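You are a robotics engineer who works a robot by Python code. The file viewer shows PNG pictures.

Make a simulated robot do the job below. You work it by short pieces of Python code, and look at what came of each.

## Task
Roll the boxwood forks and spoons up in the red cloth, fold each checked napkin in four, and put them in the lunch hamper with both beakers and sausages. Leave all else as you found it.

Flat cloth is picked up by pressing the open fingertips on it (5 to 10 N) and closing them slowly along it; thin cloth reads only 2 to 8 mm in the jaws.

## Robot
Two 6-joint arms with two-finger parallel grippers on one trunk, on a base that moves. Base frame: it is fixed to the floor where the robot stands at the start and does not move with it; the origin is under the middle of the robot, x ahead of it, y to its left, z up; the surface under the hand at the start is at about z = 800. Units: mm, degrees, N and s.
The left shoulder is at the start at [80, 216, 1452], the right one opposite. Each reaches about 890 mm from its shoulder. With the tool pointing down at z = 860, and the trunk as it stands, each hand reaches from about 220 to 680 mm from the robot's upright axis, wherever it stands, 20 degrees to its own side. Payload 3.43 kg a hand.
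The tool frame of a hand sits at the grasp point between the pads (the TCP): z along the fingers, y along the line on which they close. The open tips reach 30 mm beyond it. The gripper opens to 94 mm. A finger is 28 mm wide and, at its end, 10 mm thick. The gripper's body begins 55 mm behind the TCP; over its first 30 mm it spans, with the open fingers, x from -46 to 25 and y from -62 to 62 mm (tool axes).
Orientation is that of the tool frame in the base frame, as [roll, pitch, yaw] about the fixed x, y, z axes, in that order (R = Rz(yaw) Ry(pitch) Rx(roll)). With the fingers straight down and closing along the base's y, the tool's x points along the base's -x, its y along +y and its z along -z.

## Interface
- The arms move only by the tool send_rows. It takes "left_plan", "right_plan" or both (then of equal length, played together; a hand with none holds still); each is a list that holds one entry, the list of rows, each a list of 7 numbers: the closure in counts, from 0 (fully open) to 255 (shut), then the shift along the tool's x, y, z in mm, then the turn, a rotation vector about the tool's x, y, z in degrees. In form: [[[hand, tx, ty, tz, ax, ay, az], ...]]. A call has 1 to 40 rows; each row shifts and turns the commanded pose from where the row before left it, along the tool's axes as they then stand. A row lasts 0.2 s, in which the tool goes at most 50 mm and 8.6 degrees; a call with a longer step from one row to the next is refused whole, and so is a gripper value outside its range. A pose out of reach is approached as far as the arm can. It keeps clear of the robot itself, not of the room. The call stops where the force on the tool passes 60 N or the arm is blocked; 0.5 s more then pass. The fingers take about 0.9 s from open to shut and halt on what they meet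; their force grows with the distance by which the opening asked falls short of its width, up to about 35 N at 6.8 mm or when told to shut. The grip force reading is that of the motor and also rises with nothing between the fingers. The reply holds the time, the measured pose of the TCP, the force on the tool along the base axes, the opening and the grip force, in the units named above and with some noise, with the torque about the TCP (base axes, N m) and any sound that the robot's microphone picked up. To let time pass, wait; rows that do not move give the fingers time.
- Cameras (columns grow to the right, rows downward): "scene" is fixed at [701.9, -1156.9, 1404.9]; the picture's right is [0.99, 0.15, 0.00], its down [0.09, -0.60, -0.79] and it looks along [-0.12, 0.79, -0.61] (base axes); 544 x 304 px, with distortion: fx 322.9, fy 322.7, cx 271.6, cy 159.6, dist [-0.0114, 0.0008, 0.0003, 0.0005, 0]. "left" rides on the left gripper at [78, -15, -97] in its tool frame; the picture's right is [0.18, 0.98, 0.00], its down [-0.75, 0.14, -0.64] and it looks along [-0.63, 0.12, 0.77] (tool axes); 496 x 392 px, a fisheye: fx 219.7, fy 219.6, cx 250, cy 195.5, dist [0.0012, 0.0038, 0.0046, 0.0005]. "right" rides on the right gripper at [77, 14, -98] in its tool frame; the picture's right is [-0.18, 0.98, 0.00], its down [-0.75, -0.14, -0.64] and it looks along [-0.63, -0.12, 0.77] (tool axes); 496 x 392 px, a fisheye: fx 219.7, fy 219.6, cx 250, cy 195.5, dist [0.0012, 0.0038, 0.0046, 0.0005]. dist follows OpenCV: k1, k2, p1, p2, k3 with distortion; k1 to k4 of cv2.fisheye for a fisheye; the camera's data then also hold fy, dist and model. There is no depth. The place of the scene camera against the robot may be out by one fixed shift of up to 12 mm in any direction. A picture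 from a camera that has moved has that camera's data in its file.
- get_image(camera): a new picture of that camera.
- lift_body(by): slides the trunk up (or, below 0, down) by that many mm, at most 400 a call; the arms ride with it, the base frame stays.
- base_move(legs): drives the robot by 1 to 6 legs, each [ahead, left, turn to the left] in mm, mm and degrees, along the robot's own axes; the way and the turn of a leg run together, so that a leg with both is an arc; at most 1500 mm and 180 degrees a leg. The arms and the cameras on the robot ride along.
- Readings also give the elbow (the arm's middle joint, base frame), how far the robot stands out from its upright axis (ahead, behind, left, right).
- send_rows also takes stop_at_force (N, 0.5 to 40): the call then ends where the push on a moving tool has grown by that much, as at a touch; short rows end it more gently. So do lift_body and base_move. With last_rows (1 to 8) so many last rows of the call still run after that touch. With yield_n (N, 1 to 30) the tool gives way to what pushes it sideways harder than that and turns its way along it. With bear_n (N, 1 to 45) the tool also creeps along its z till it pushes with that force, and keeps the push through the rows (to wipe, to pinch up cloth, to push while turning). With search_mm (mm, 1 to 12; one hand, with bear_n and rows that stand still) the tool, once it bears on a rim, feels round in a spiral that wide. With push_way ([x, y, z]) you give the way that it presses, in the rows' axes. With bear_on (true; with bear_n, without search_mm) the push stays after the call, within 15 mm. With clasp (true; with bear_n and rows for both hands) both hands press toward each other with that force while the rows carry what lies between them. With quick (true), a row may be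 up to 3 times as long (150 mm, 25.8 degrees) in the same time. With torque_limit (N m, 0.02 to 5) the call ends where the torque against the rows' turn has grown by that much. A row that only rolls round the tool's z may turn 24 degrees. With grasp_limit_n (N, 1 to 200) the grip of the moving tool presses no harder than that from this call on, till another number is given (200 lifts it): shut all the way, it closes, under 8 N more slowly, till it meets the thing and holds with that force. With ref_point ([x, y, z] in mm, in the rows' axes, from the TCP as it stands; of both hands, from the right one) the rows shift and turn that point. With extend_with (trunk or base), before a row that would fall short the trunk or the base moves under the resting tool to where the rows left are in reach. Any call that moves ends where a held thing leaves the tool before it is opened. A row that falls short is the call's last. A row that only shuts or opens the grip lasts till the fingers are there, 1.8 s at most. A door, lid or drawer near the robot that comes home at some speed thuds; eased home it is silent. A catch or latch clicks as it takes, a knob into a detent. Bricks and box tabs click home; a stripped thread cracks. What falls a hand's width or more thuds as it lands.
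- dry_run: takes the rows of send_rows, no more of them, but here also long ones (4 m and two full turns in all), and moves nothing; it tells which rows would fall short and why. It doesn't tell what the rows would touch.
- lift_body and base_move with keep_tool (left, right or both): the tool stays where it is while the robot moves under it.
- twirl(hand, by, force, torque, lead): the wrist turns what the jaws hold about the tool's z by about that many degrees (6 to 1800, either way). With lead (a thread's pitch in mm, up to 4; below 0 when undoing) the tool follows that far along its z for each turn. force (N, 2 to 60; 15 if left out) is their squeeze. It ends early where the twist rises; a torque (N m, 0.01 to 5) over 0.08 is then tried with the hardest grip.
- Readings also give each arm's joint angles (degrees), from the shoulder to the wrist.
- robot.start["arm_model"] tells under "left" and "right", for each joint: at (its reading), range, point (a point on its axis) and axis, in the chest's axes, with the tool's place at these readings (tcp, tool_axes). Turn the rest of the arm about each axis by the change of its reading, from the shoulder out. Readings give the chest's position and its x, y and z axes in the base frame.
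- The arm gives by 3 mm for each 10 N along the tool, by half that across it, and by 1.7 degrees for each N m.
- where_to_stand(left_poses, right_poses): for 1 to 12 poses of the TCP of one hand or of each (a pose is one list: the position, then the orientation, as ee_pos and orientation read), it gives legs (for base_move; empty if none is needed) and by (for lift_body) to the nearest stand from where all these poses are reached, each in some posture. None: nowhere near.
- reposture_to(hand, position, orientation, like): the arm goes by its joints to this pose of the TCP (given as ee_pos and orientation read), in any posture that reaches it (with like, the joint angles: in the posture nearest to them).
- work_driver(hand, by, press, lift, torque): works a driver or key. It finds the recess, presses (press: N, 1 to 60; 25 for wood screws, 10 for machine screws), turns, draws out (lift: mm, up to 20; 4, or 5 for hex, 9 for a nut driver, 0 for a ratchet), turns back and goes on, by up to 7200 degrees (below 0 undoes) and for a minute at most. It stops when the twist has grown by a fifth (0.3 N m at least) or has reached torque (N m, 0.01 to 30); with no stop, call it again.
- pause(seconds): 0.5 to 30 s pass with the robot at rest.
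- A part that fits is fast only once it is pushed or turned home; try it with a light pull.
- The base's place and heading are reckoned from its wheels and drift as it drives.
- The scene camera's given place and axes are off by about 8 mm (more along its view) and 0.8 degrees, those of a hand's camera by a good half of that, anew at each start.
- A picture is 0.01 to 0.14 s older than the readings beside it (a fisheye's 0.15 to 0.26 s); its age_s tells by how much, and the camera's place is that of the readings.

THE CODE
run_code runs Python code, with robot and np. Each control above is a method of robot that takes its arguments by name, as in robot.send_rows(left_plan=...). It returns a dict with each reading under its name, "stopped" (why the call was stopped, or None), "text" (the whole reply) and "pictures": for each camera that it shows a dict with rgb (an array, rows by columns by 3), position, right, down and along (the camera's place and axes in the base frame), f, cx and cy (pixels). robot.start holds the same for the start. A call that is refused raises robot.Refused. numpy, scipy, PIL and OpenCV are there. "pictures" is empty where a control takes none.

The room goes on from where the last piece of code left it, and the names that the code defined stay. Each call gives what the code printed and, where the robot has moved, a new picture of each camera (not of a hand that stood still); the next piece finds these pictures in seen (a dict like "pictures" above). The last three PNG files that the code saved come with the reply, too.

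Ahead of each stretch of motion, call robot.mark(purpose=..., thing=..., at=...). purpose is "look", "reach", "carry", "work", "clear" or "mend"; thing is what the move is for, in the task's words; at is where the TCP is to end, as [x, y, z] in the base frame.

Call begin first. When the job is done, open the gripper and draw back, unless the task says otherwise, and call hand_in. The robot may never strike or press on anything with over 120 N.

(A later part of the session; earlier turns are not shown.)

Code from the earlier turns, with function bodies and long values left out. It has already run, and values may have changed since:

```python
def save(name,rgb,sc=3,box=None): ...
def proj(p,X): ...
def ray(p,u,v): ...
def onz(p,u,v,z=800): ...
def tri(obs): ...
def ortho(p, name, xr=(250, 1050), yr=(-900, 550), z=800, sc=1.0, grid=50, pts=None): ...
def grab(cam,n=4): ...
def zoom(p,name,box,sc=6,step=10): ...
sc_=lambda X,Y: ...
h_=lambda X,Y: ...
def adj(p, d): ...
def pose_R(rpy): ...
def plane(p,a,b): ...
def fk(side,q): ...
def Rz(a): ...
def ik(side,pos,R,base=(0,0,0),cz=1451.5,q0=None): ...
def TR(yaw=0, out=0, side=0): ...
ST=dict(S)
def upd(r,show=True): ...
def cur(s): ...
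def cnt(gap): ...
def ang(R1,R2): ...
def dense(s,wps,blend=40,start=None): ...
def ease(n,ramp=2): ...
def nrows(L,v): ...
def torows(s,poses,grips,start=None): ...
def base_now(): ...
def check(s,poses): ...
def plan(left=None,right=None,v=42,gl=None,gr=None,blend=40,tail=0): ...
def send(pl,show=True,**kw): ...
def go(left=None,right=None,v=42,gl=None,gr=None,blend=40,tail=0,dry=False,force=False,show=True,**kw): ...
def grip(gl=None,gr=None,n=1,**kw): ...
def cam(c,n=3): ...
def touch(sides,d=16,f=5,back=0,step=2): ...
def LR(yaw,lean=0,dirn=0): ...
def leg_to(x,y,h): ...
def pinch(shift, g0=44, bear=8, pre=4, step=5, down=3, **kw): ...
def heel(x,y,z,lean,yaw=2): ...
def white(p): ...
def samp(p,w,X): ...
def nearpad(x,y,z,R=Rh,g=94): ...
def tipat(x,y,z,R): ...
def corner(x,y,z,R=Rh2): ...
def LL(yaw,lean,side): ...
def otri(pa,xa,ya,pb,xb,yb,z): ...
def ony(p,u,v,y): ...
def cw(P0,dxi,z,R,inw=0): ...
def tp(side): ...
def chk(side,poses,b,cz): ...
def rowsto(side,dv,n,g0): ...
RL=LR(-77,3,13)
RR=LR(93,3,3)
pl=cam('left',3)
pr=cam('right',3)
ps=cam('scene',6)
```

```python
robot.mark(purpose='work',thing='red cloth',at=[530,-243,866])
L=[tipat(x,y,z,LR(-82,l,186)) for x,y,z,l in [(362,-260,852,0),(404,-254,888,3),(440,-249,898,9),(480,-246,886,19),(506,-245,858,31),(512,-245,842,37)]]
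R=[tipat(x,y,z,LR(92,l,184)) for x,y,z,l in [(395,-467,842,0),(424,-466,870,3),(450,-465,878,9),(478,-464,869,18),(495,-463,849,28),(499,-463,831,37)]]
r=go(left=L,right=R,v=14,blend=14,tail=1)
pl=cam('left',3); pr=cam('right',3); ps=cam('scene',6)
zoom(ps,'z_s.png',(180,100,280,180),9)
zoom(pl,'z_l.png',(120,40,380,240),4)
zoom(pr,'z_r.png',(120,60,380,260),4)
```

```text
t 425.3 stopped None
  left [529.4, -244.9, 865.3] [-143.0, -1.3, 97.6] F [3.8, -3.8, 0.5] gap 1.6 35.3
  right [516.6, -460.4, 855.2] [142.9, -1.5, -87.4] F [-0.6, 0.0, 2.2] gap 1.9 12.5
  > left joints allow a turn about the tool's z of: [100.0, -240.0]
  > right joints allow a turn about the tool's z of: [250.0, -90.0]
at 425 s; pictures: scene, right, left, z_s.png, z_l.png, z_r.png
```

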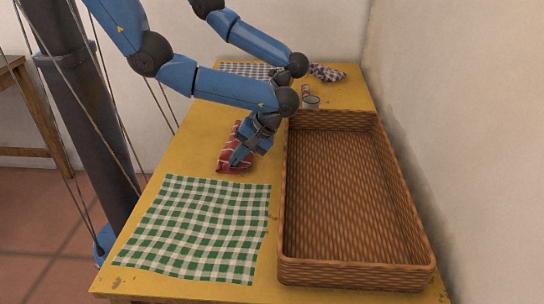

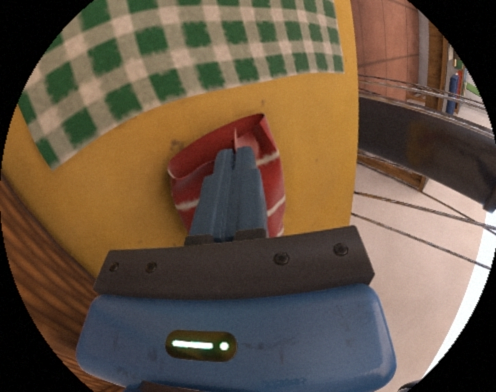

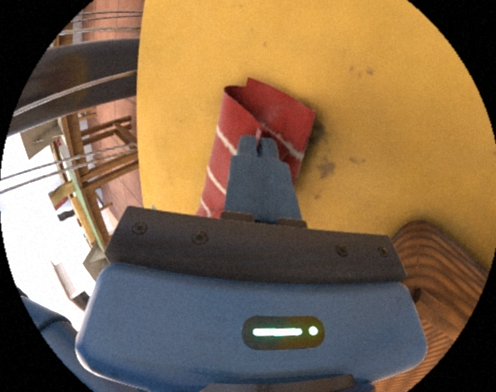

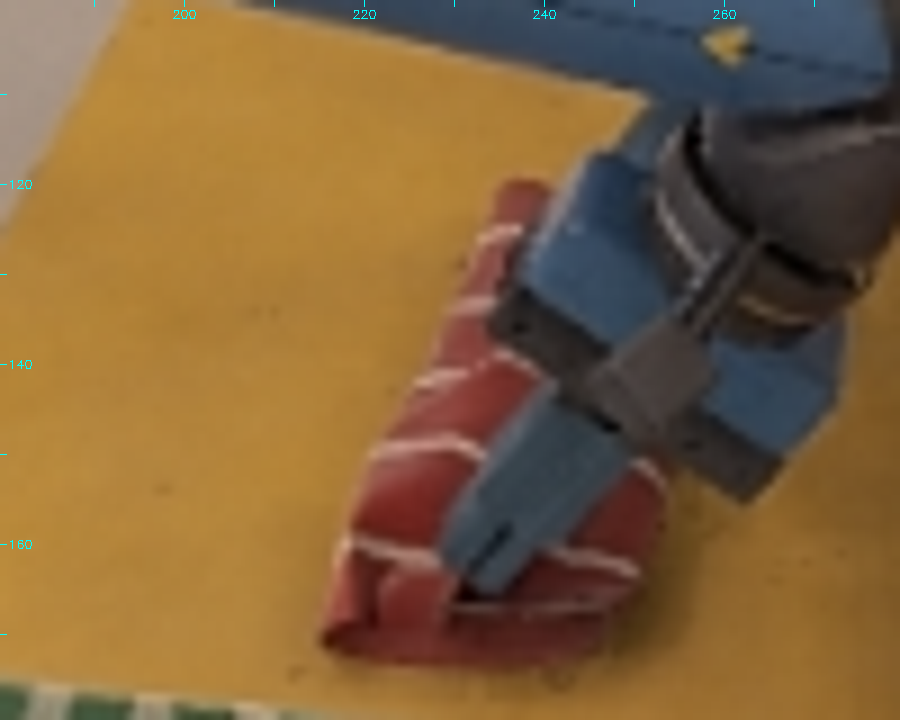

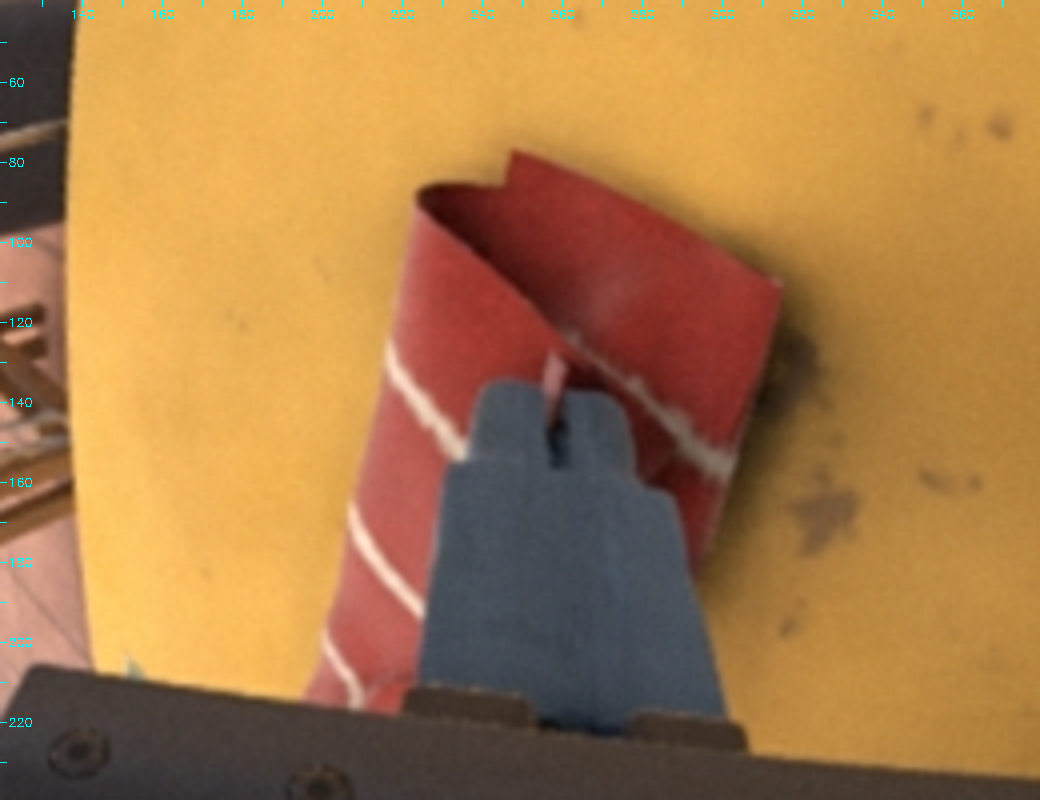

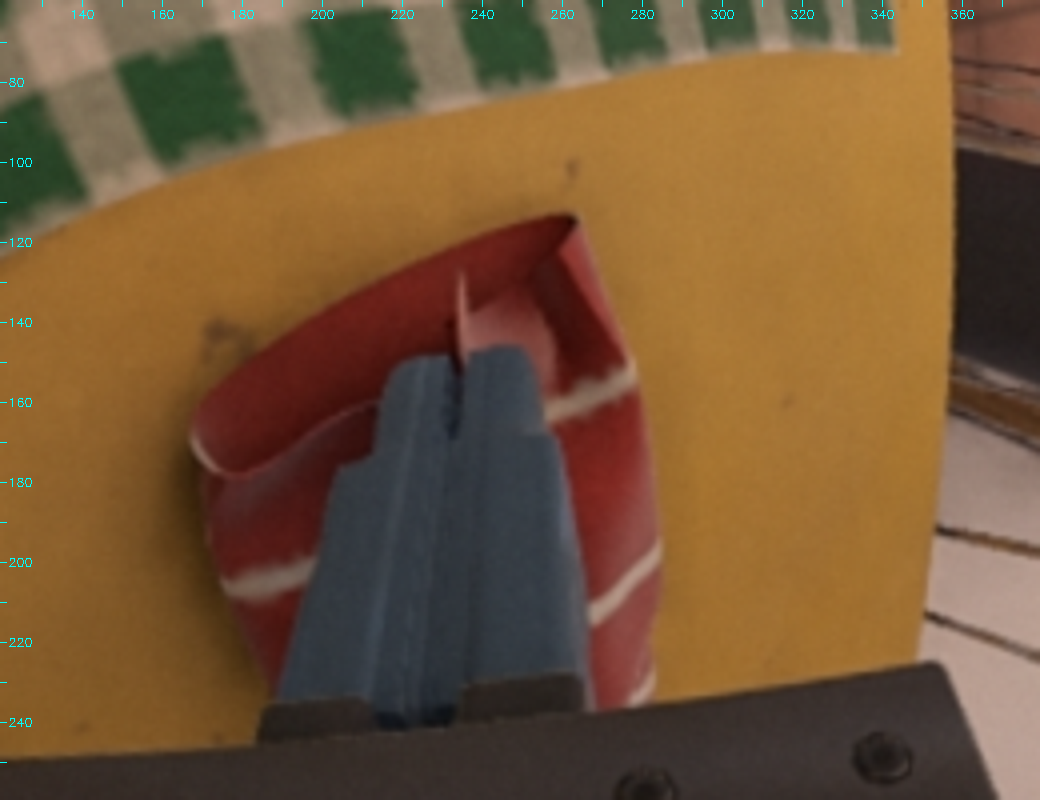

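```python
robot.mark(purpose='work',thing='red cloth',at=[535,-458,855])
RL=LR(-82,37,186); RR=LR(92,37,184)
r=go(left=[tipat(515,-247,838,RL)],right=[tipat(517,-459,832,RR)],v=7,tail=1)
robot.mark(purpose='clear',thing='red cloth',at=[540,-235,915])
r=grip(gl=cnt(22),gr=cnt(22))
r=go(left=[tipat(528,-245,858,LR(-82,32,186)),tipat(520,-225,885,LR(-84,8,186))],right=[tipat(534,-460,850,LR(92,30,184)),tipat(530,-470,885,LR(93,6,184))],v=22,blend=15,gl=cnt(22),gr=cnt(22),tail=2)
pl=cam('left',3); pr=cam('right',3); ps=cam('scene',6)
zoom(ps,'z_s.png',(180,100,280,180),9)
zoom(pl,'z_l.png',(120,40,380,240),4)
zoom(pr,'z_r.png',(120,60,380,260),4)
```

```text
t 426.4 stopped None
  left [533.5, -244.3, 862.0] [-143.1, -1.3, 97.5] F [3.3, -1.9, 0.8] gap 1.6 35.3
  right [535.6, -457.5, 855.7] [143.2, -0.9, -87.4] F [-1.1, -1.3, 0.4] gap 1.9 12.6
  > left joints allow a turn about the tool's z of: [100.0, -240.0]
  > right joints allow a turn about the tool's z of: [250.0, -90.0]
t 427.2 stopped None
  left [533.6, -244.1, 861.7] [-143.1, -0.8, 97.5] F [2.9, -1.0, 0.6] gap 21.8 0.0
  right [535.7, -457.5, 856.3] [143.2, -0.9, -87.4] F [-1.4, -2.3, 0.4] gap 21.8 0.0
  > left joints allow a turn about the tool's z of: [100.0, -240.0]
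  > right joints allow a turn about the tool's z of: [250.0, -90.0]
t 429.9 stopped None
  left [524.2, -225.3, 915.2] [-171.6, -0.1, 95.8] F [2.7, -1.9, -0.1] gap 21.8 0.0
  right [532.9, -470.1, 914.9] [174.0, -0.3, -87.2] F [-1.0, -2.4, -2.6] gap 21.8 0.0
  > left joints allow a turn about the tool's z of: [100.0, -230.0]
  > right joints allow a turn about the tool's z of: [250.0, -90.0]
at 430 s; pictures: scene, right, left, z_s.png, z_l.png, z_r.png
```

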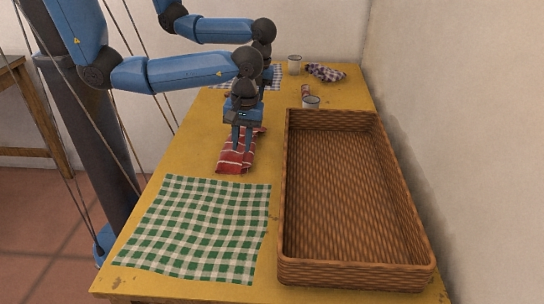

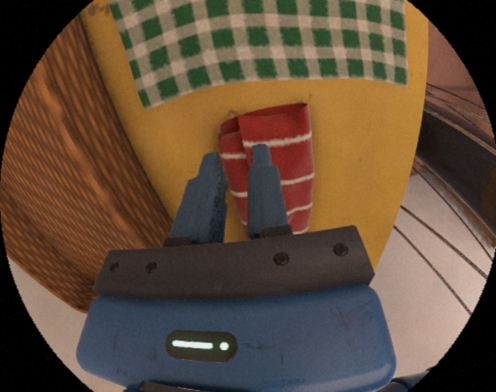

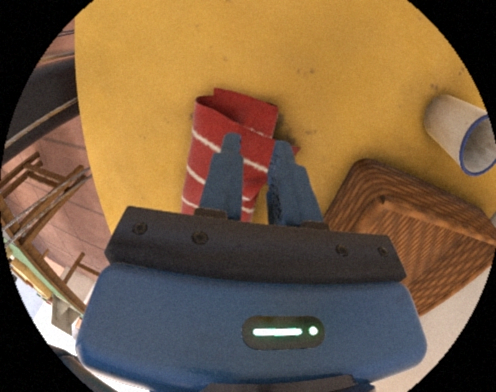

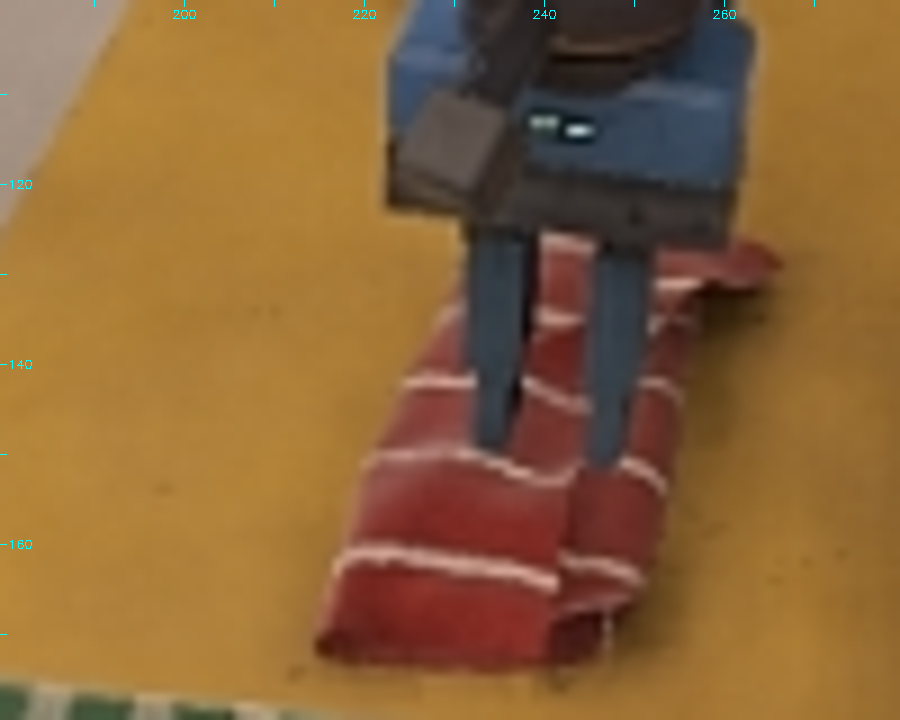

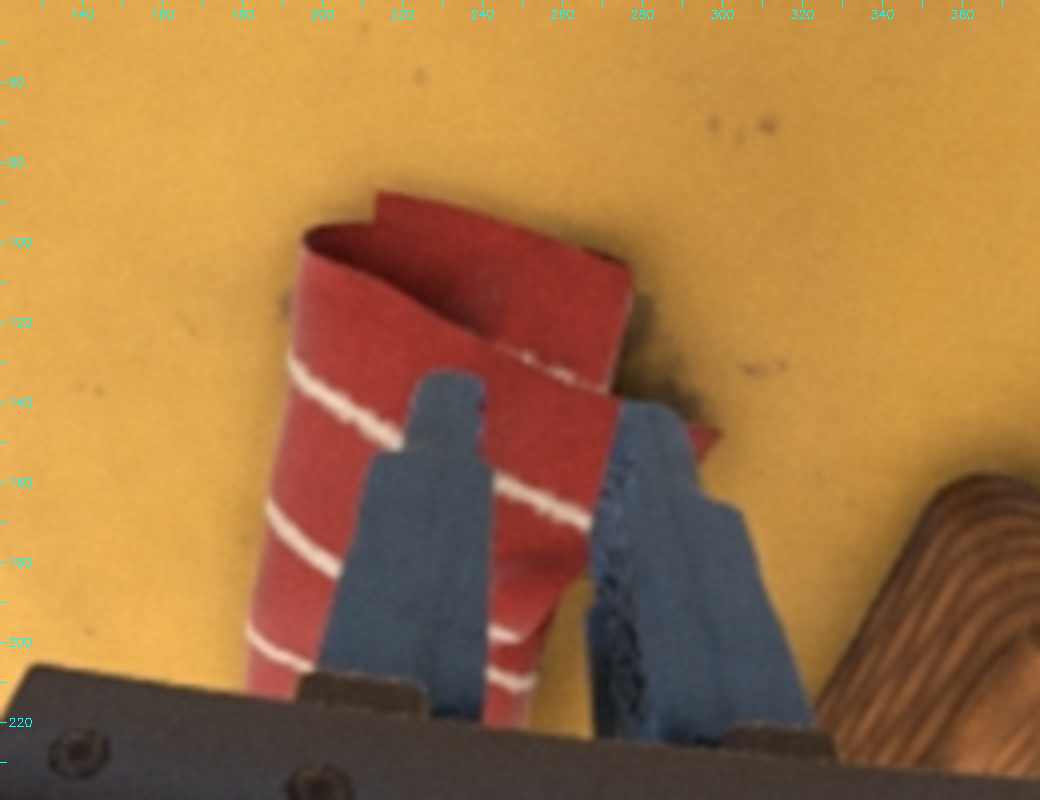

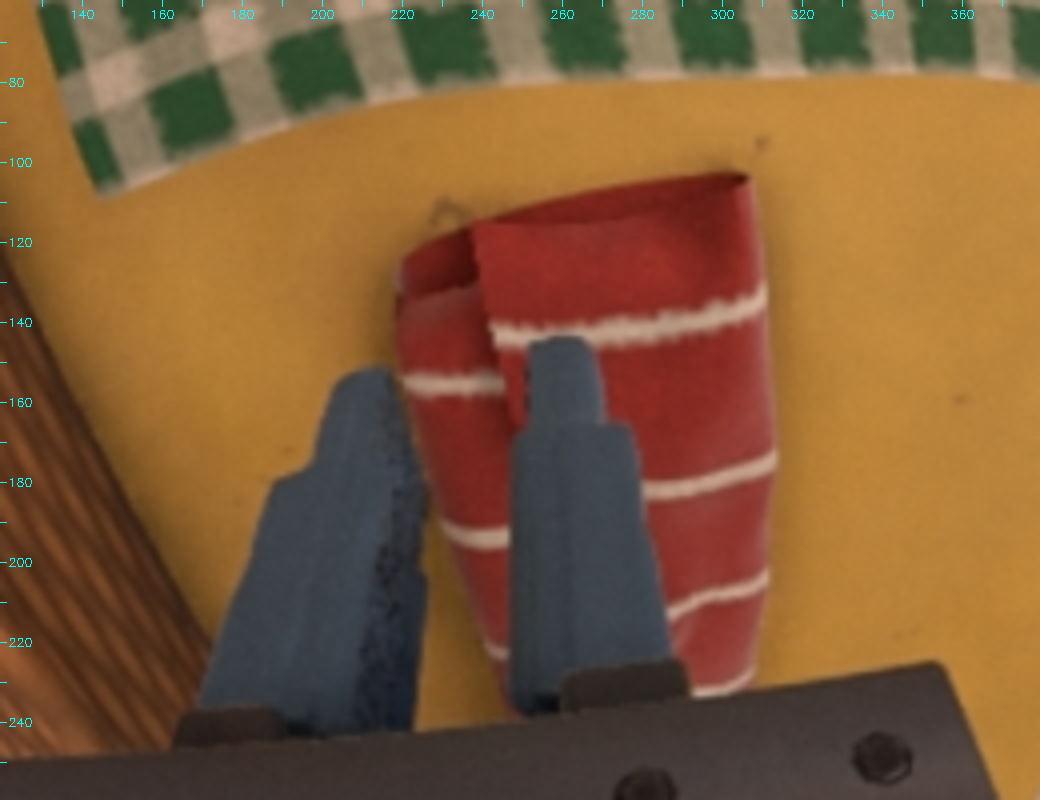

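```python
robot.mark(purpose='reach',thing='green checked napkin',at=[505,-550,915])
upd(robot.base_move(legs=[leg_to(105,-648,3.3)]))
print(base_now())
pl=cam('left',4); pr=cam('right',4); ps=cam('scene',8)
ortho(ps,'o_s.png',(270,680),(-860,-180),802,1.7,50)
ortho(pl,'o_l.png',(290,660),(-700,-380),802,2.6,20)
ortho(pr,'o_r.png',(290,660),(-900,-600),802,2.6,20)
```

```text
t 436.4 stopped stopped in leg 1: the robot was blocked (the scanner: something stands in the base's way); the commanded pose is now the measured one
  left [511.9, -444.0, 915.1] [-171.9, -0.2, 95.5] F [2.1, -0.7, 1.2] gap 21.8 0.0
  right [519.4, -688.9, 914.9] [173.9, -0.3, -87.5] F [-0.4, -1.5, 0.9] gap 21.8 0.0
  > stops so far: 1
([104.0, -535.4, 3.2], 1477.4)
at 436 s; pictures: scene, right, left, o_s.png, o_l.png, o_r.png
```

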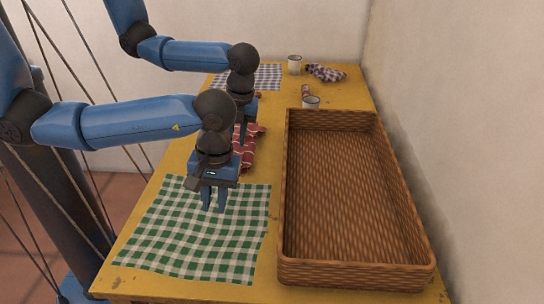

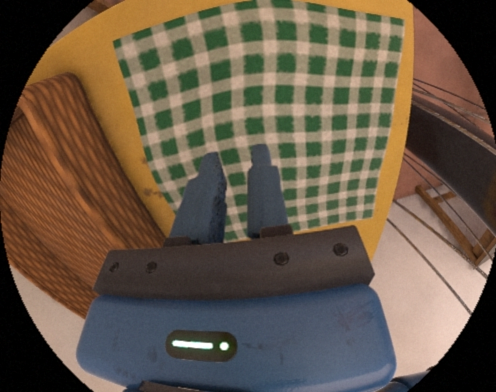

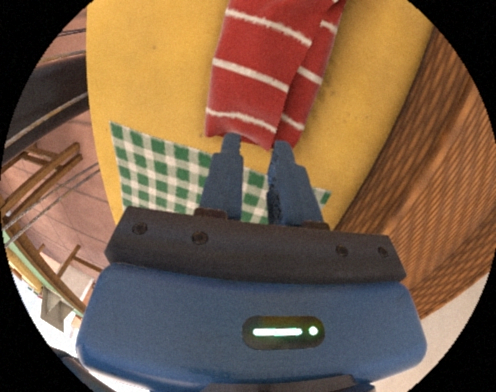

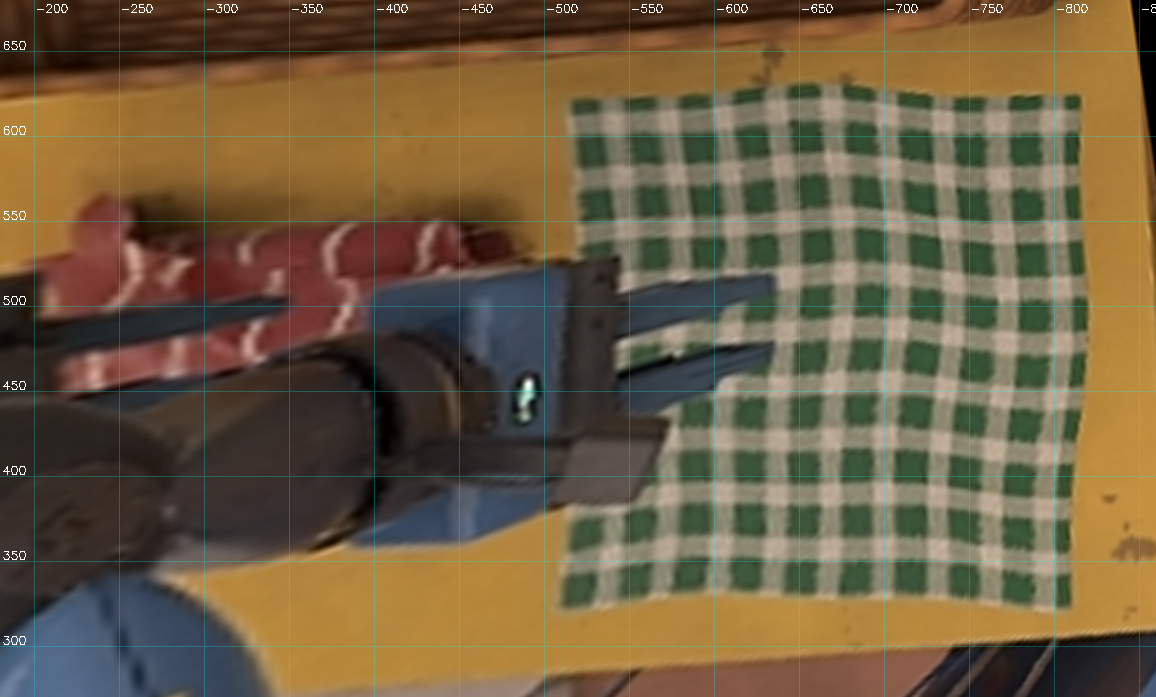

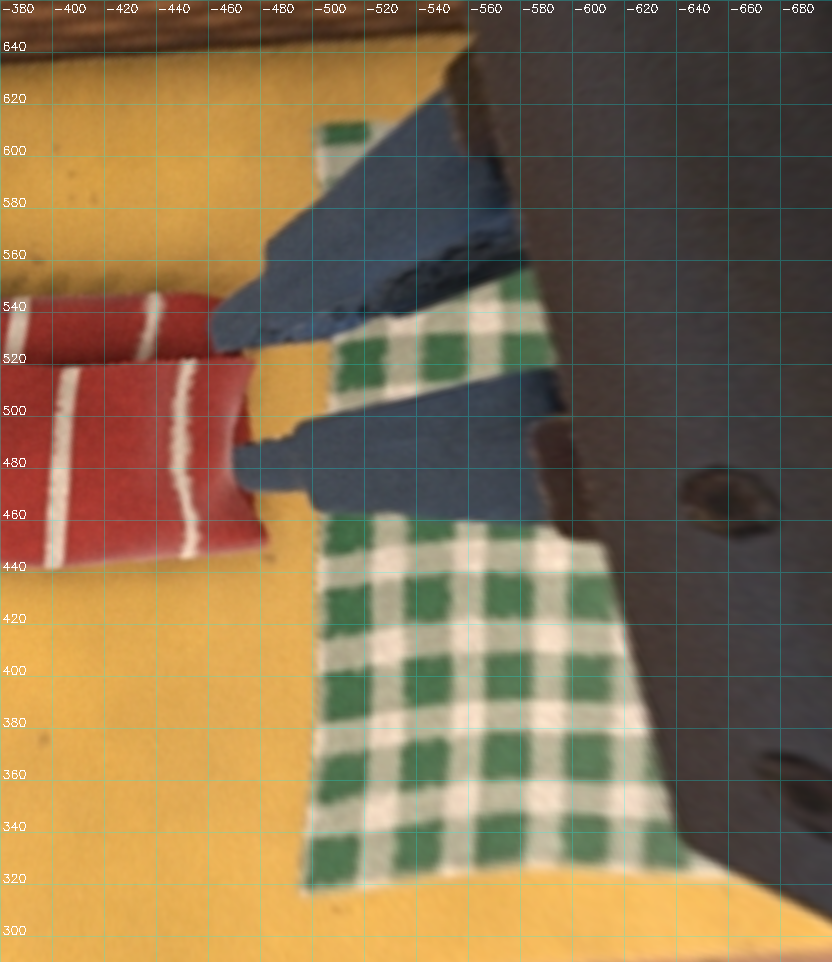

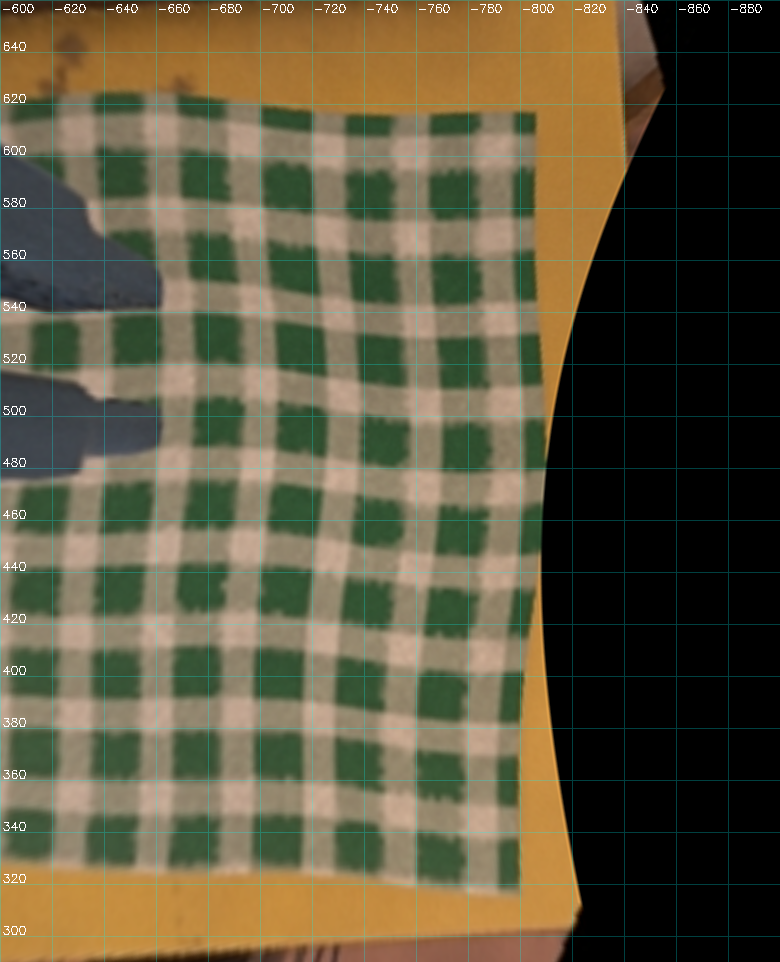

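```python
RL=TR(-90); RR=TR(90)
robot.mark(purpose='reach',thing='green checked napkin',at=[465,-521,831])
r=go(left=[tipat(475,-515,850,RL),tipat(465,-521,806,RL)],right=[tipat(475,-780,855,RR),tipat(466.5,-791,806,RR)],v=32,blend=25,gl=cnt(52),gr=cnt(52),tail=1)
r=pinch({'left':(0,0),'right':(0,0)},g0=52,bear=7,step=4.8,down=3)
if ST['left_finger_gap']>0.6 and ST['right_finger_gap']>0.6:
    robot.mark(purpose='work',thing='green checked napkin',at=[556,-522,976])
    path=[(466,870),(486,930),(556,946)]
    r=go(left=[tipat(x-1,-523,z,RL) for x,z in path],right=[tipat(x,-789,z,RR) for x,z in path],v=24,blend=30,tail=2)
ps=cam('scene',6)
zoom(ps,'z_s.png',(120,120,300,304),5)
```

```text
t 438.6 stopped None
  left [464.5, -520.7, 835.7] [-179.9, -0.1, 90.2] F [2.4, -0.2, 0.8] gap 51.8 0.0
  right [466.1, -791.0, 836.0] [-180.0, 0.0, -90.1] F [0.4, -2.0, 0.3] gap 51.8 0.0
  > left joints allow a turn about the tool's z of: [110.0, -220.0]
  > right joints allow a turn about the tool's z of: [270.0, -70.0]
  > stops so far: 1
t 443.7 stopped None
  left [464.9, -521.1, 831.3] [179.7, 0.2, 90.2] F [1.1, -2.5, 6.3] gap 1.9 35.2
  right [466.7, -790.7, 831.1] [-179.8, -0.3, -90.3] F [-0.3, -2.2, 9.4] gap 1.9 35.8
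  > left joints allow a turn about the tool's z of: [110.0, -220.0]
  > right joints allow a turn about the tool's z of: [270.0, -70.0]
  > stops so far: 1
t 446.5 stopped None
  left [555.8, -524.2, 973.6] [-179.7, -0.3, 89.7] F [0.7, -0.9, 0.0] gap 1.9 35.6
  right [556.2, -789.3, 972.5] [179.8, 0.2, -89.8] F [-0.9, -3.8, 0.6] gap 1.9 34.8
  > left joints allow a turn about the tool's z of: [110.0, -230.0]
  > right joints allow a turn about the tool's z of: [270.0, -70.0]
  > stops so far: 1
at 447 s; pictures: scene, right, left, z_s.png
```

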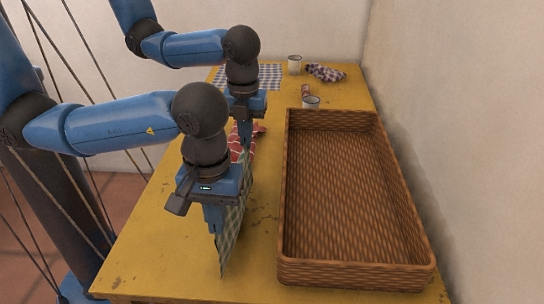

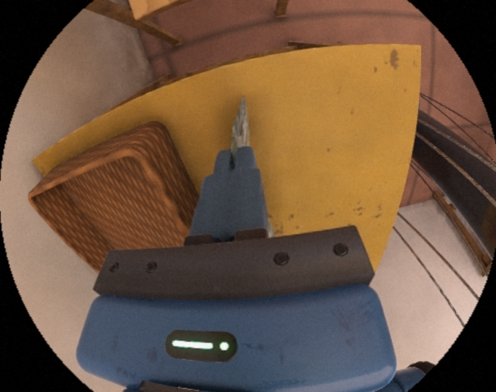

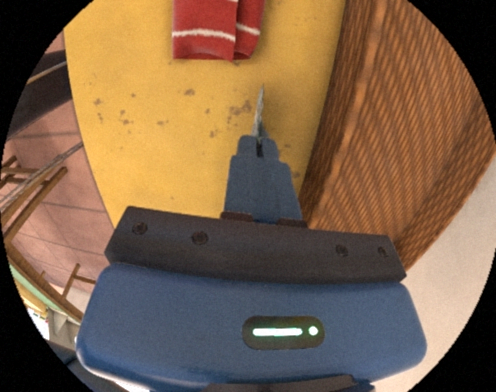

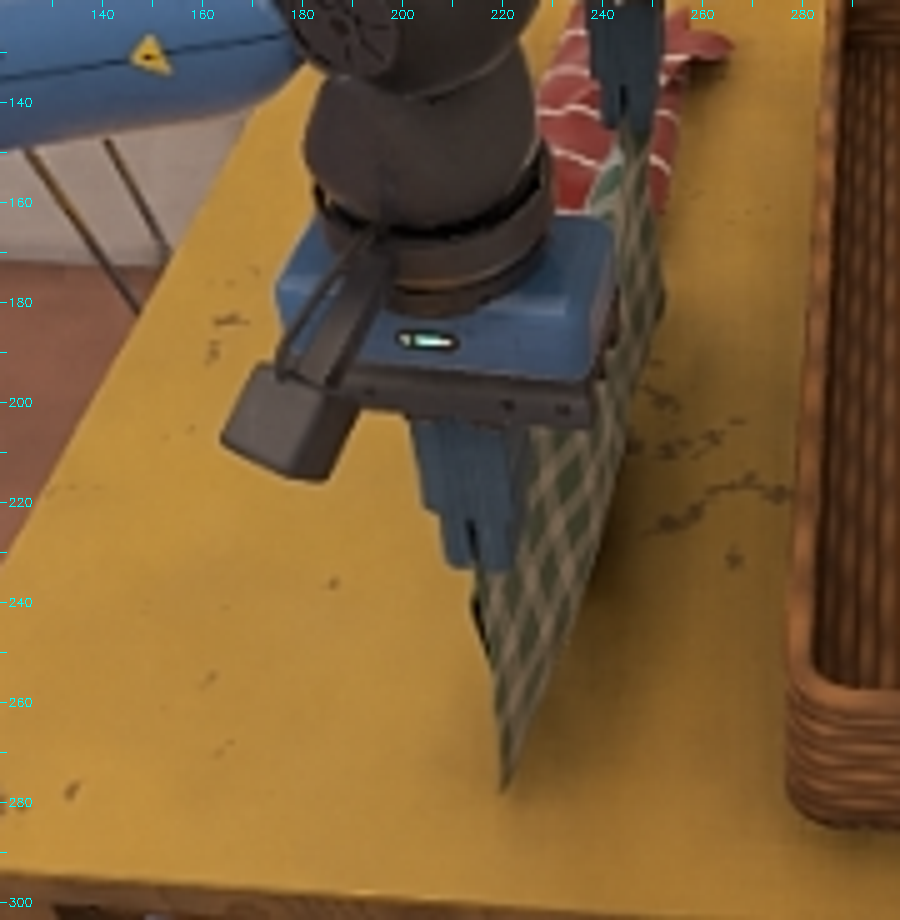

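```python
print(ony(ps,220.5,278,-815))
robot.mark(purpose='work',thing='green checked napkin',at=[398,-523,838])
path=[(530,928,0),(470,862,8),(428,820,20),(408,811,24)]
r=go(left=[tipat(x,-524,z,LR(-90,l,0)) for x,z,l in path],right=[tipat(x,-789,z,LR(90,l,0)) for x,z,l in path],v=20,blend=20,tail=1)
robot.mark(purpose='clear',thing='green checked napkin',at=[380,-523,890])
r=grip(gl=cnt(20),gr=cnt(20))
r=go(left=[tipat(385,-524,822,LR(-90,24,0)),tipat(385,-500,870,LR(-80,8,0))],right=[tipat(385,-789,822,LR(90,24,0)),tipat(400,-770,880,LR(60,8,0))],v=30,blend=15,gl=cnt(20),gr=cnt(20),tail=1)
pl=cam('left',3); pr=cam('right',3); ps=cam('scene',6)
ortho(ps,'o_s.png',(300,650),(-860,-460),804,2.5,20)
zoom(ps,'z_s.png',(120,160,280,290),6)
```

```text
[ 563.2 -815.   813.7]
t 450.2 stopped None
  left [411.7, -523.8, 845.7] [158.6, 0.2, 90.2] F [0.6, -0.2, 1.8] gap 1.9 35.0
  right [420.9, -789.1, 853.2] [-161.1, 0.2, -90.1] F [-1.4, -2.3, 1.3] gap 1.9 35.2
  > right hand out of reach, approached as far as the arm can: row 11 (row 11: the arm would meet the robot's body; short by 12.0 mm and 2.0 degrees)
  > left joints allow a turn about the tool's z of: [130.0, -200.0]
  > right joints allow a turn about the tool's z of: [270.0, -60.0]
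  > stops so far: 1
t 451.1 stopped None
  left [411.9, -524.0, 845.4] [158.7, 0.2, 90.2] F [0.6, -0.3, 1.8] gap 19.8 0.0
  right [421.8, -789.2, 852.5] [-161.1, 0.2, -90.1] F [-1.9, -3.2, 1.2] gap 19.8 0.1
  > left joints allow a turn about the tool's z of: [130.0, -200.0]
  > right joints allow a turn about the tool's z of: [270.0, -60.0]
  > stops so far: 1
t 451.7 stopped None
  left [406.7, -523.8, 846.0] [158.6, 0.2, 90.2] F [1.8, -0.3, 1.1] gap 19.8 0.0
  right [421.6, -789.1, 852.6] [-161.1, 0.2, -90.1] F [-1.9, -3.1, 1.2] gap 19.8 0.2
  > right hand out of reach, approached as far as the arm can: row 1 (row 1: the arm would meet the robot's body; short by 7.0 mm and 1.0 degrees)
  > left joints allow a turn about the tool's z of: [140.0, -200.0]
  > right joints allow a turn about the tool's z of: [270.0, -60.0]
  > stops so far: 1
at 452 s; pictures: scene, right, left, o_s.png, z_s.png
```

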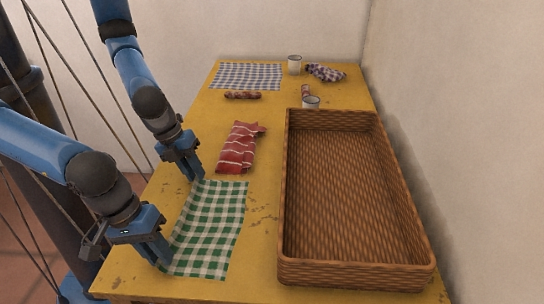

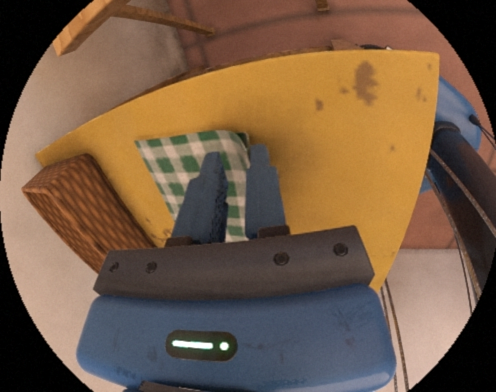

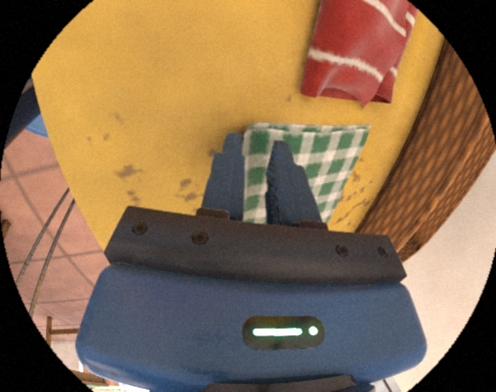

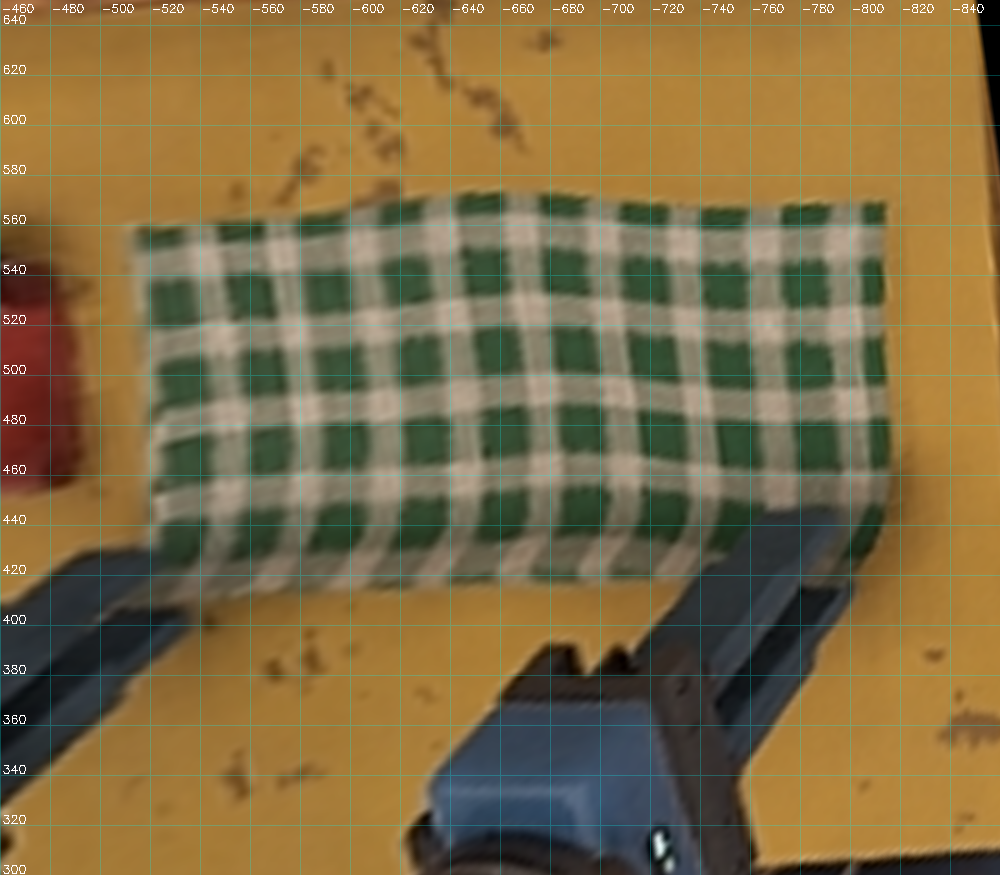

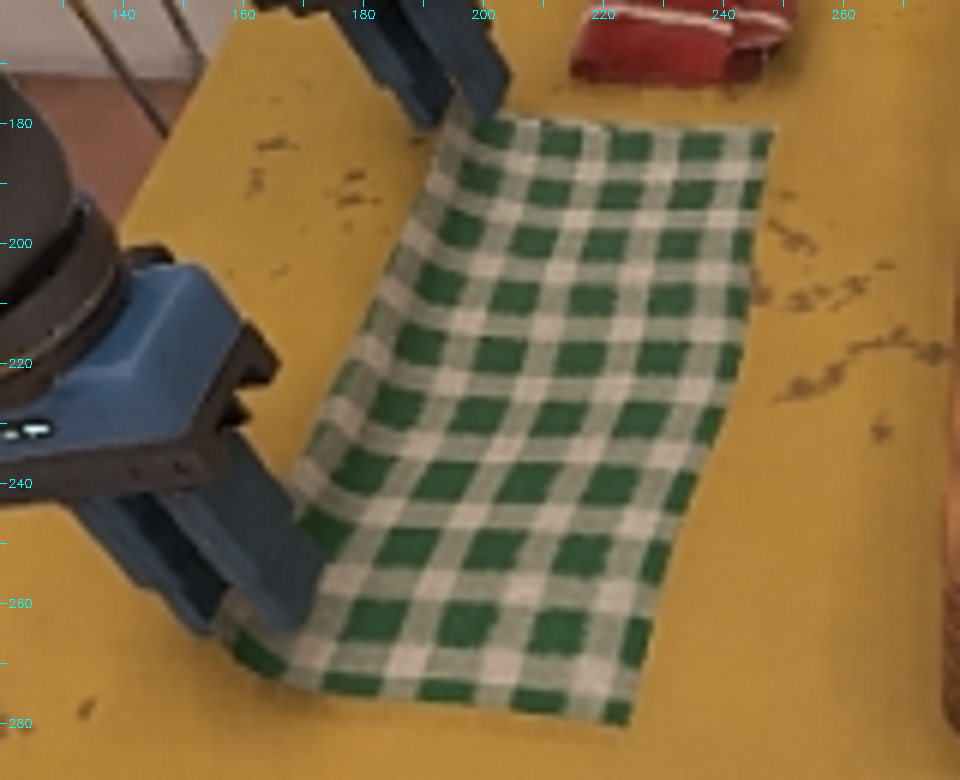

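```python
robot.mark(purpose='clear',thing='green checked napkin',at=[400,-789,860])
r=go(left=[tipat(392,-524,820,LR(-90,8,0)),tipat(388,-515,850,TR(-88)),tipat(395,-470,885,TR(-60))],right=[tipat(398,-789,824,LR(90,3,0)),tipat(396,-780,855,TR(85)),tipat(440,-715,885,TR(40))],v=28,blend=15,gl=cnt(20),gr=lambda u:cnt(20 if u<0.5 else 52),tail=1)
pl=cam('left',3); pr=cam('right',3); ps=cam('scene',6)
ortho(pr,'o_r.png',(360,600),(-840,-470),805,2.8,20)
ortho(pl,'o_l.png',(360,600),(-840,-470),805,2.8,20)
```

```text
t 455.2 stopped None
  left [395.3, -470.1, 915.0] [-179.9, -0.2, 120.1] F [0.6, -1.5, 0.3] gap 19.8 0.2
  right [440.0, -715.3, 914.9] [-179.7, -0.2, -140.0] F [0.5, -1.3, -0.6] gap 51.8 0.0
  > left joints allow a turn about the tool's z of: [140.0, -190.0]
  > right joints allow a turn about the tool's z of: [200.0, -140.0]
  > stops so far: 1
at 455 s; pictures: scene, right, left, o_r.png, o_l.png
```

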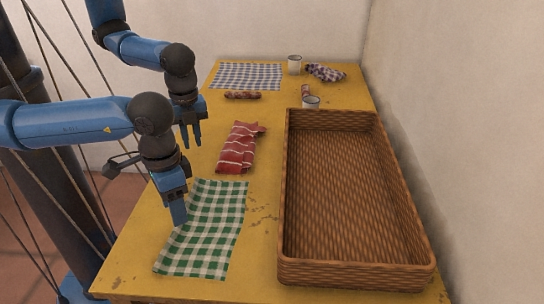

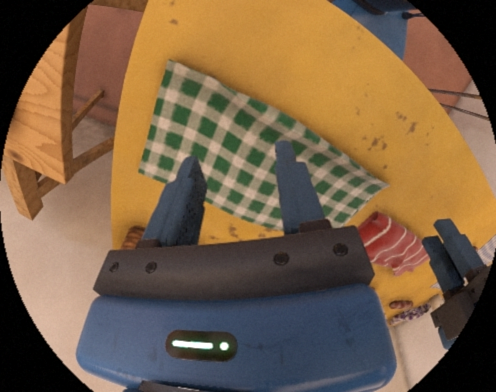

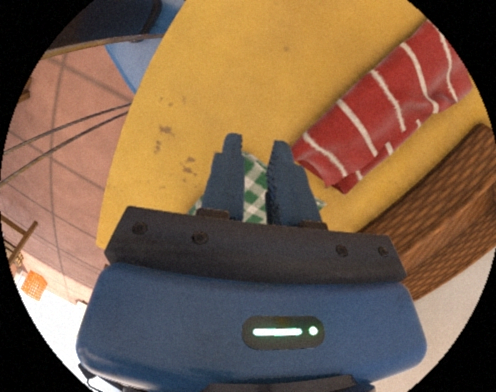

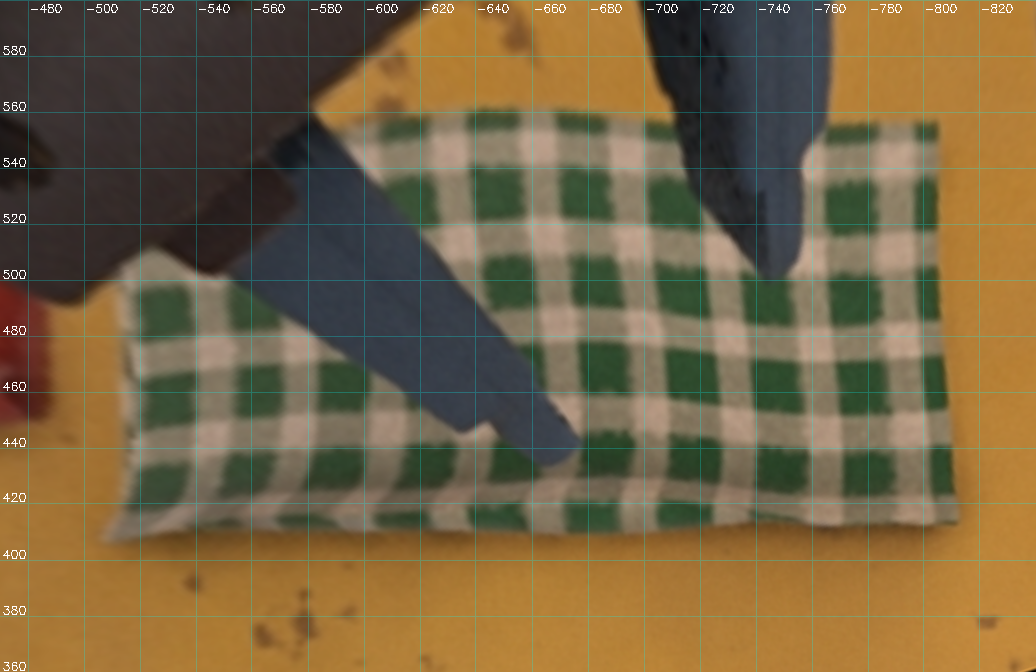

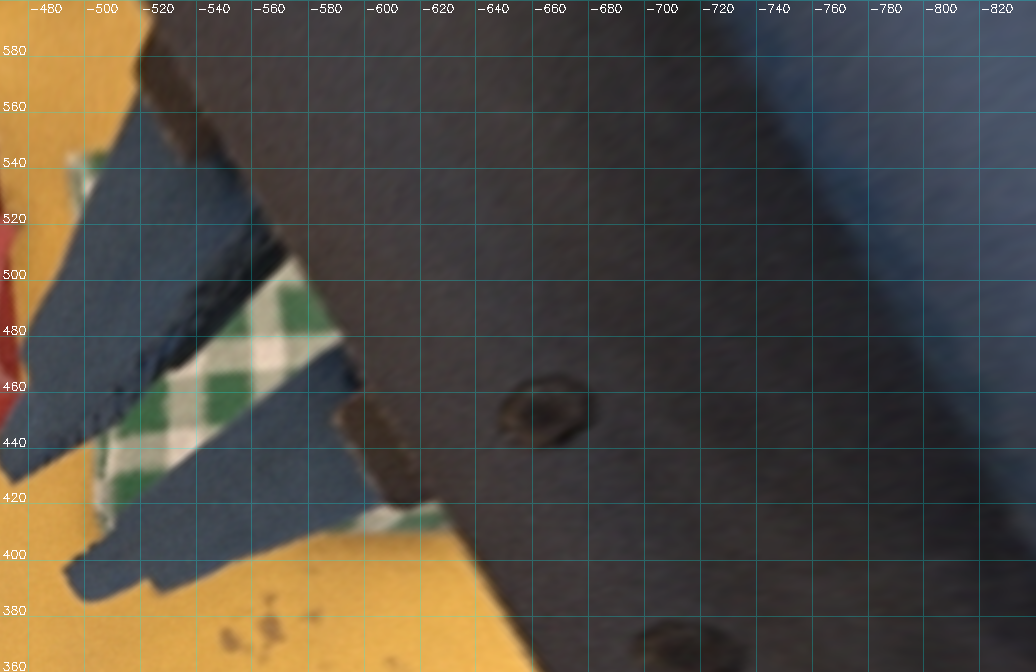

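```python
RR=TR(0)
robot.mark(purpose='reach',thing='green checked napkin',at=[482,-656,832])
r=go(right=[tipat(476,-664,845,TR(6)),tipat(482,-655.5,808,RR)],v=32,blend=25,gr=cnt(52),tail=1)
r=pinch({'right':(0,0)},g0=52,bear=8,step=4.8,down=3)
if ST['right_finger_gap']>0.6:
    robot.mark(purpose='work',thing='green checked napkin',at=[482,-656,900])
    r=go(right=[tipat(482,-655.5,870,RR)],v=20,tail=1)
pl=cam('left',3); pr=cam('right',3); ps=cam('scene',6)
zoom(ps,'z_s.png',(120,140,280,290),6)
```

```text
t 457.5 stopped None
  left [395.3, -470.3, 915.0] [-179.9, -0.2, 120.0] F [0.7, -1.4, 0.5] gap 19.8 0.1
  right [481.1, -655.2, 838.3] [179.8, 0.0, -180.0] F [-2.4, -2.2, 1.0] gap 51.8 0.0
  > right joints allow a turn about the tool's z of: [150.0, -190.0]
  > stops so far: 1
t 461.0 stopped None
  left [395.1, -470.0, 915.0] [180.0, -0.1, 120.0] F [1.3, -1.1, 0.2] gap 19.8 0.0
  right [482.7, -654.2, 831.8] [179.8, 0.4, -179.9] F [-1.1, -1.5, 9.0] gap 10.2 31.2
  > right joints allow a turn about the tool's z of: [150.0, -190.0]
  > stops so far: 1
t 462.7 stopped None
  left [395.3, -470.2, 915.1] [-179.9, -0.2, 120.0] F [0.9, -1.3, 0.2] gap 19.8 0.0
  right [481.4, -655.7, 896.7] [-180.0, -0.4, 180.0] F [0.6, -1.9, -1.8] gap 8.3 24.0
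  > right joints allow a turn about the tool's z of: [150.0, -190.0]
  > stops so far: 1
at 463 s; pictures: scene, right, z_s.png
```

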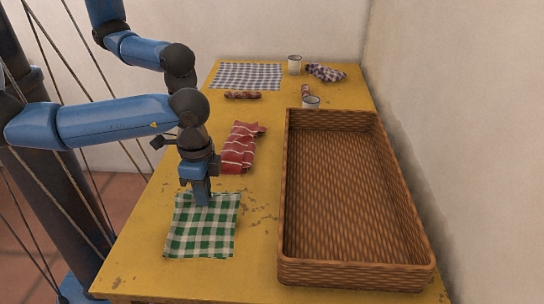

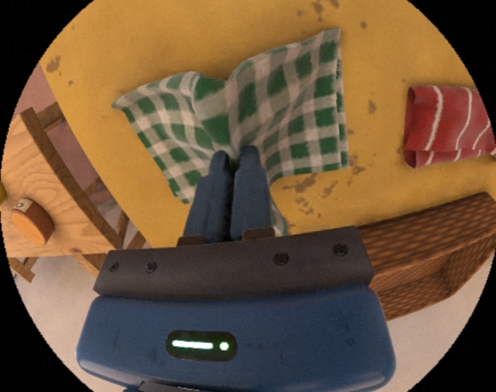

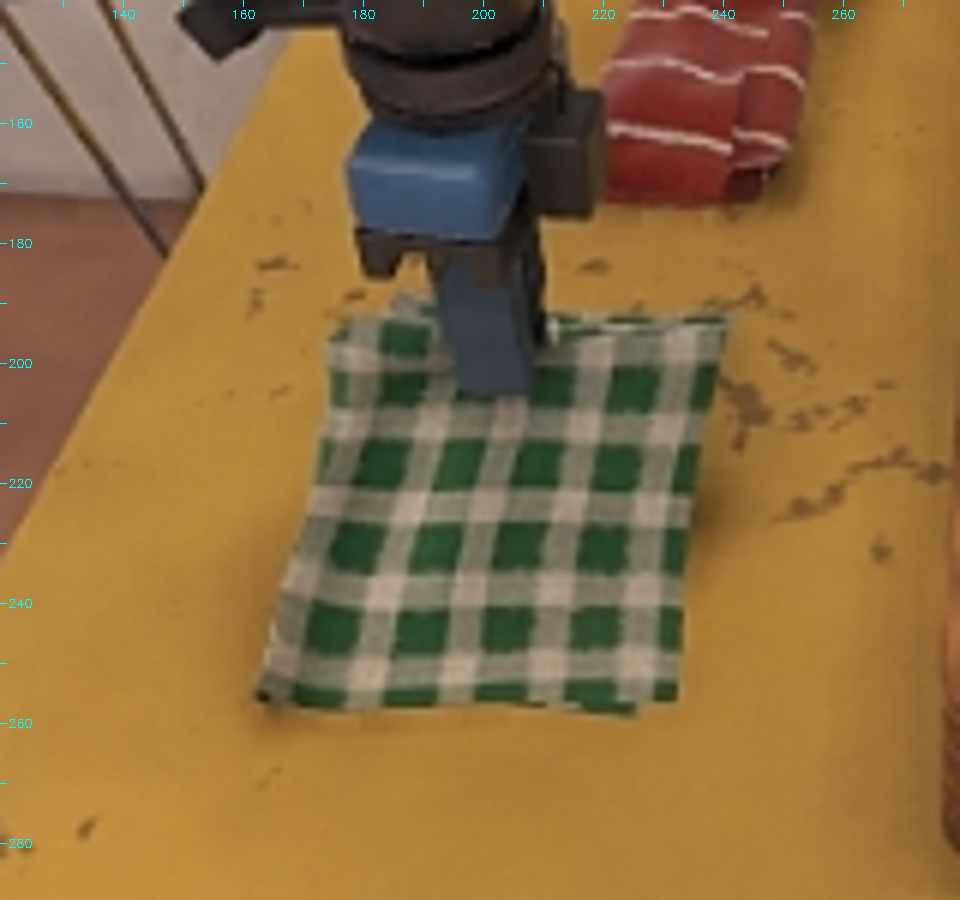

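```python
robot.mark(purpose='work',thing='green checked napkin',at=[482,-700,976])
r=go(right=[tipat(482,-660,925,RR),tipat(482,-704,947,RR)],left=[tipat(405,-365,900,TR(-60))],v=22,blend=20,tail=2)
ps=cam('scene',6); pr=cam('right',3)
zoom(ps,'z_s.png',(120,140,280,290),6)
```

```text
t 464.8 stopped None
  left [404.9, -364.7, 930.2] [179.8, 0.2, 120.0] F [1.2, -1.9, 0.8] gap 19.8 0.0
  right [482.2, -704.7, 976.8] [179.9, 0.1, -180.0] F [-0.7, -3.5, 0.5] gap 8.3 23.7
  > left joints allow a turn about the tool's z of: [120.0, -220.0]
  > right joints allow a turn about the tool's z of: [160.0, -180.0]
  > stops so far: 1
at 466 s; pictures: scene, right, left, z_s.png
```

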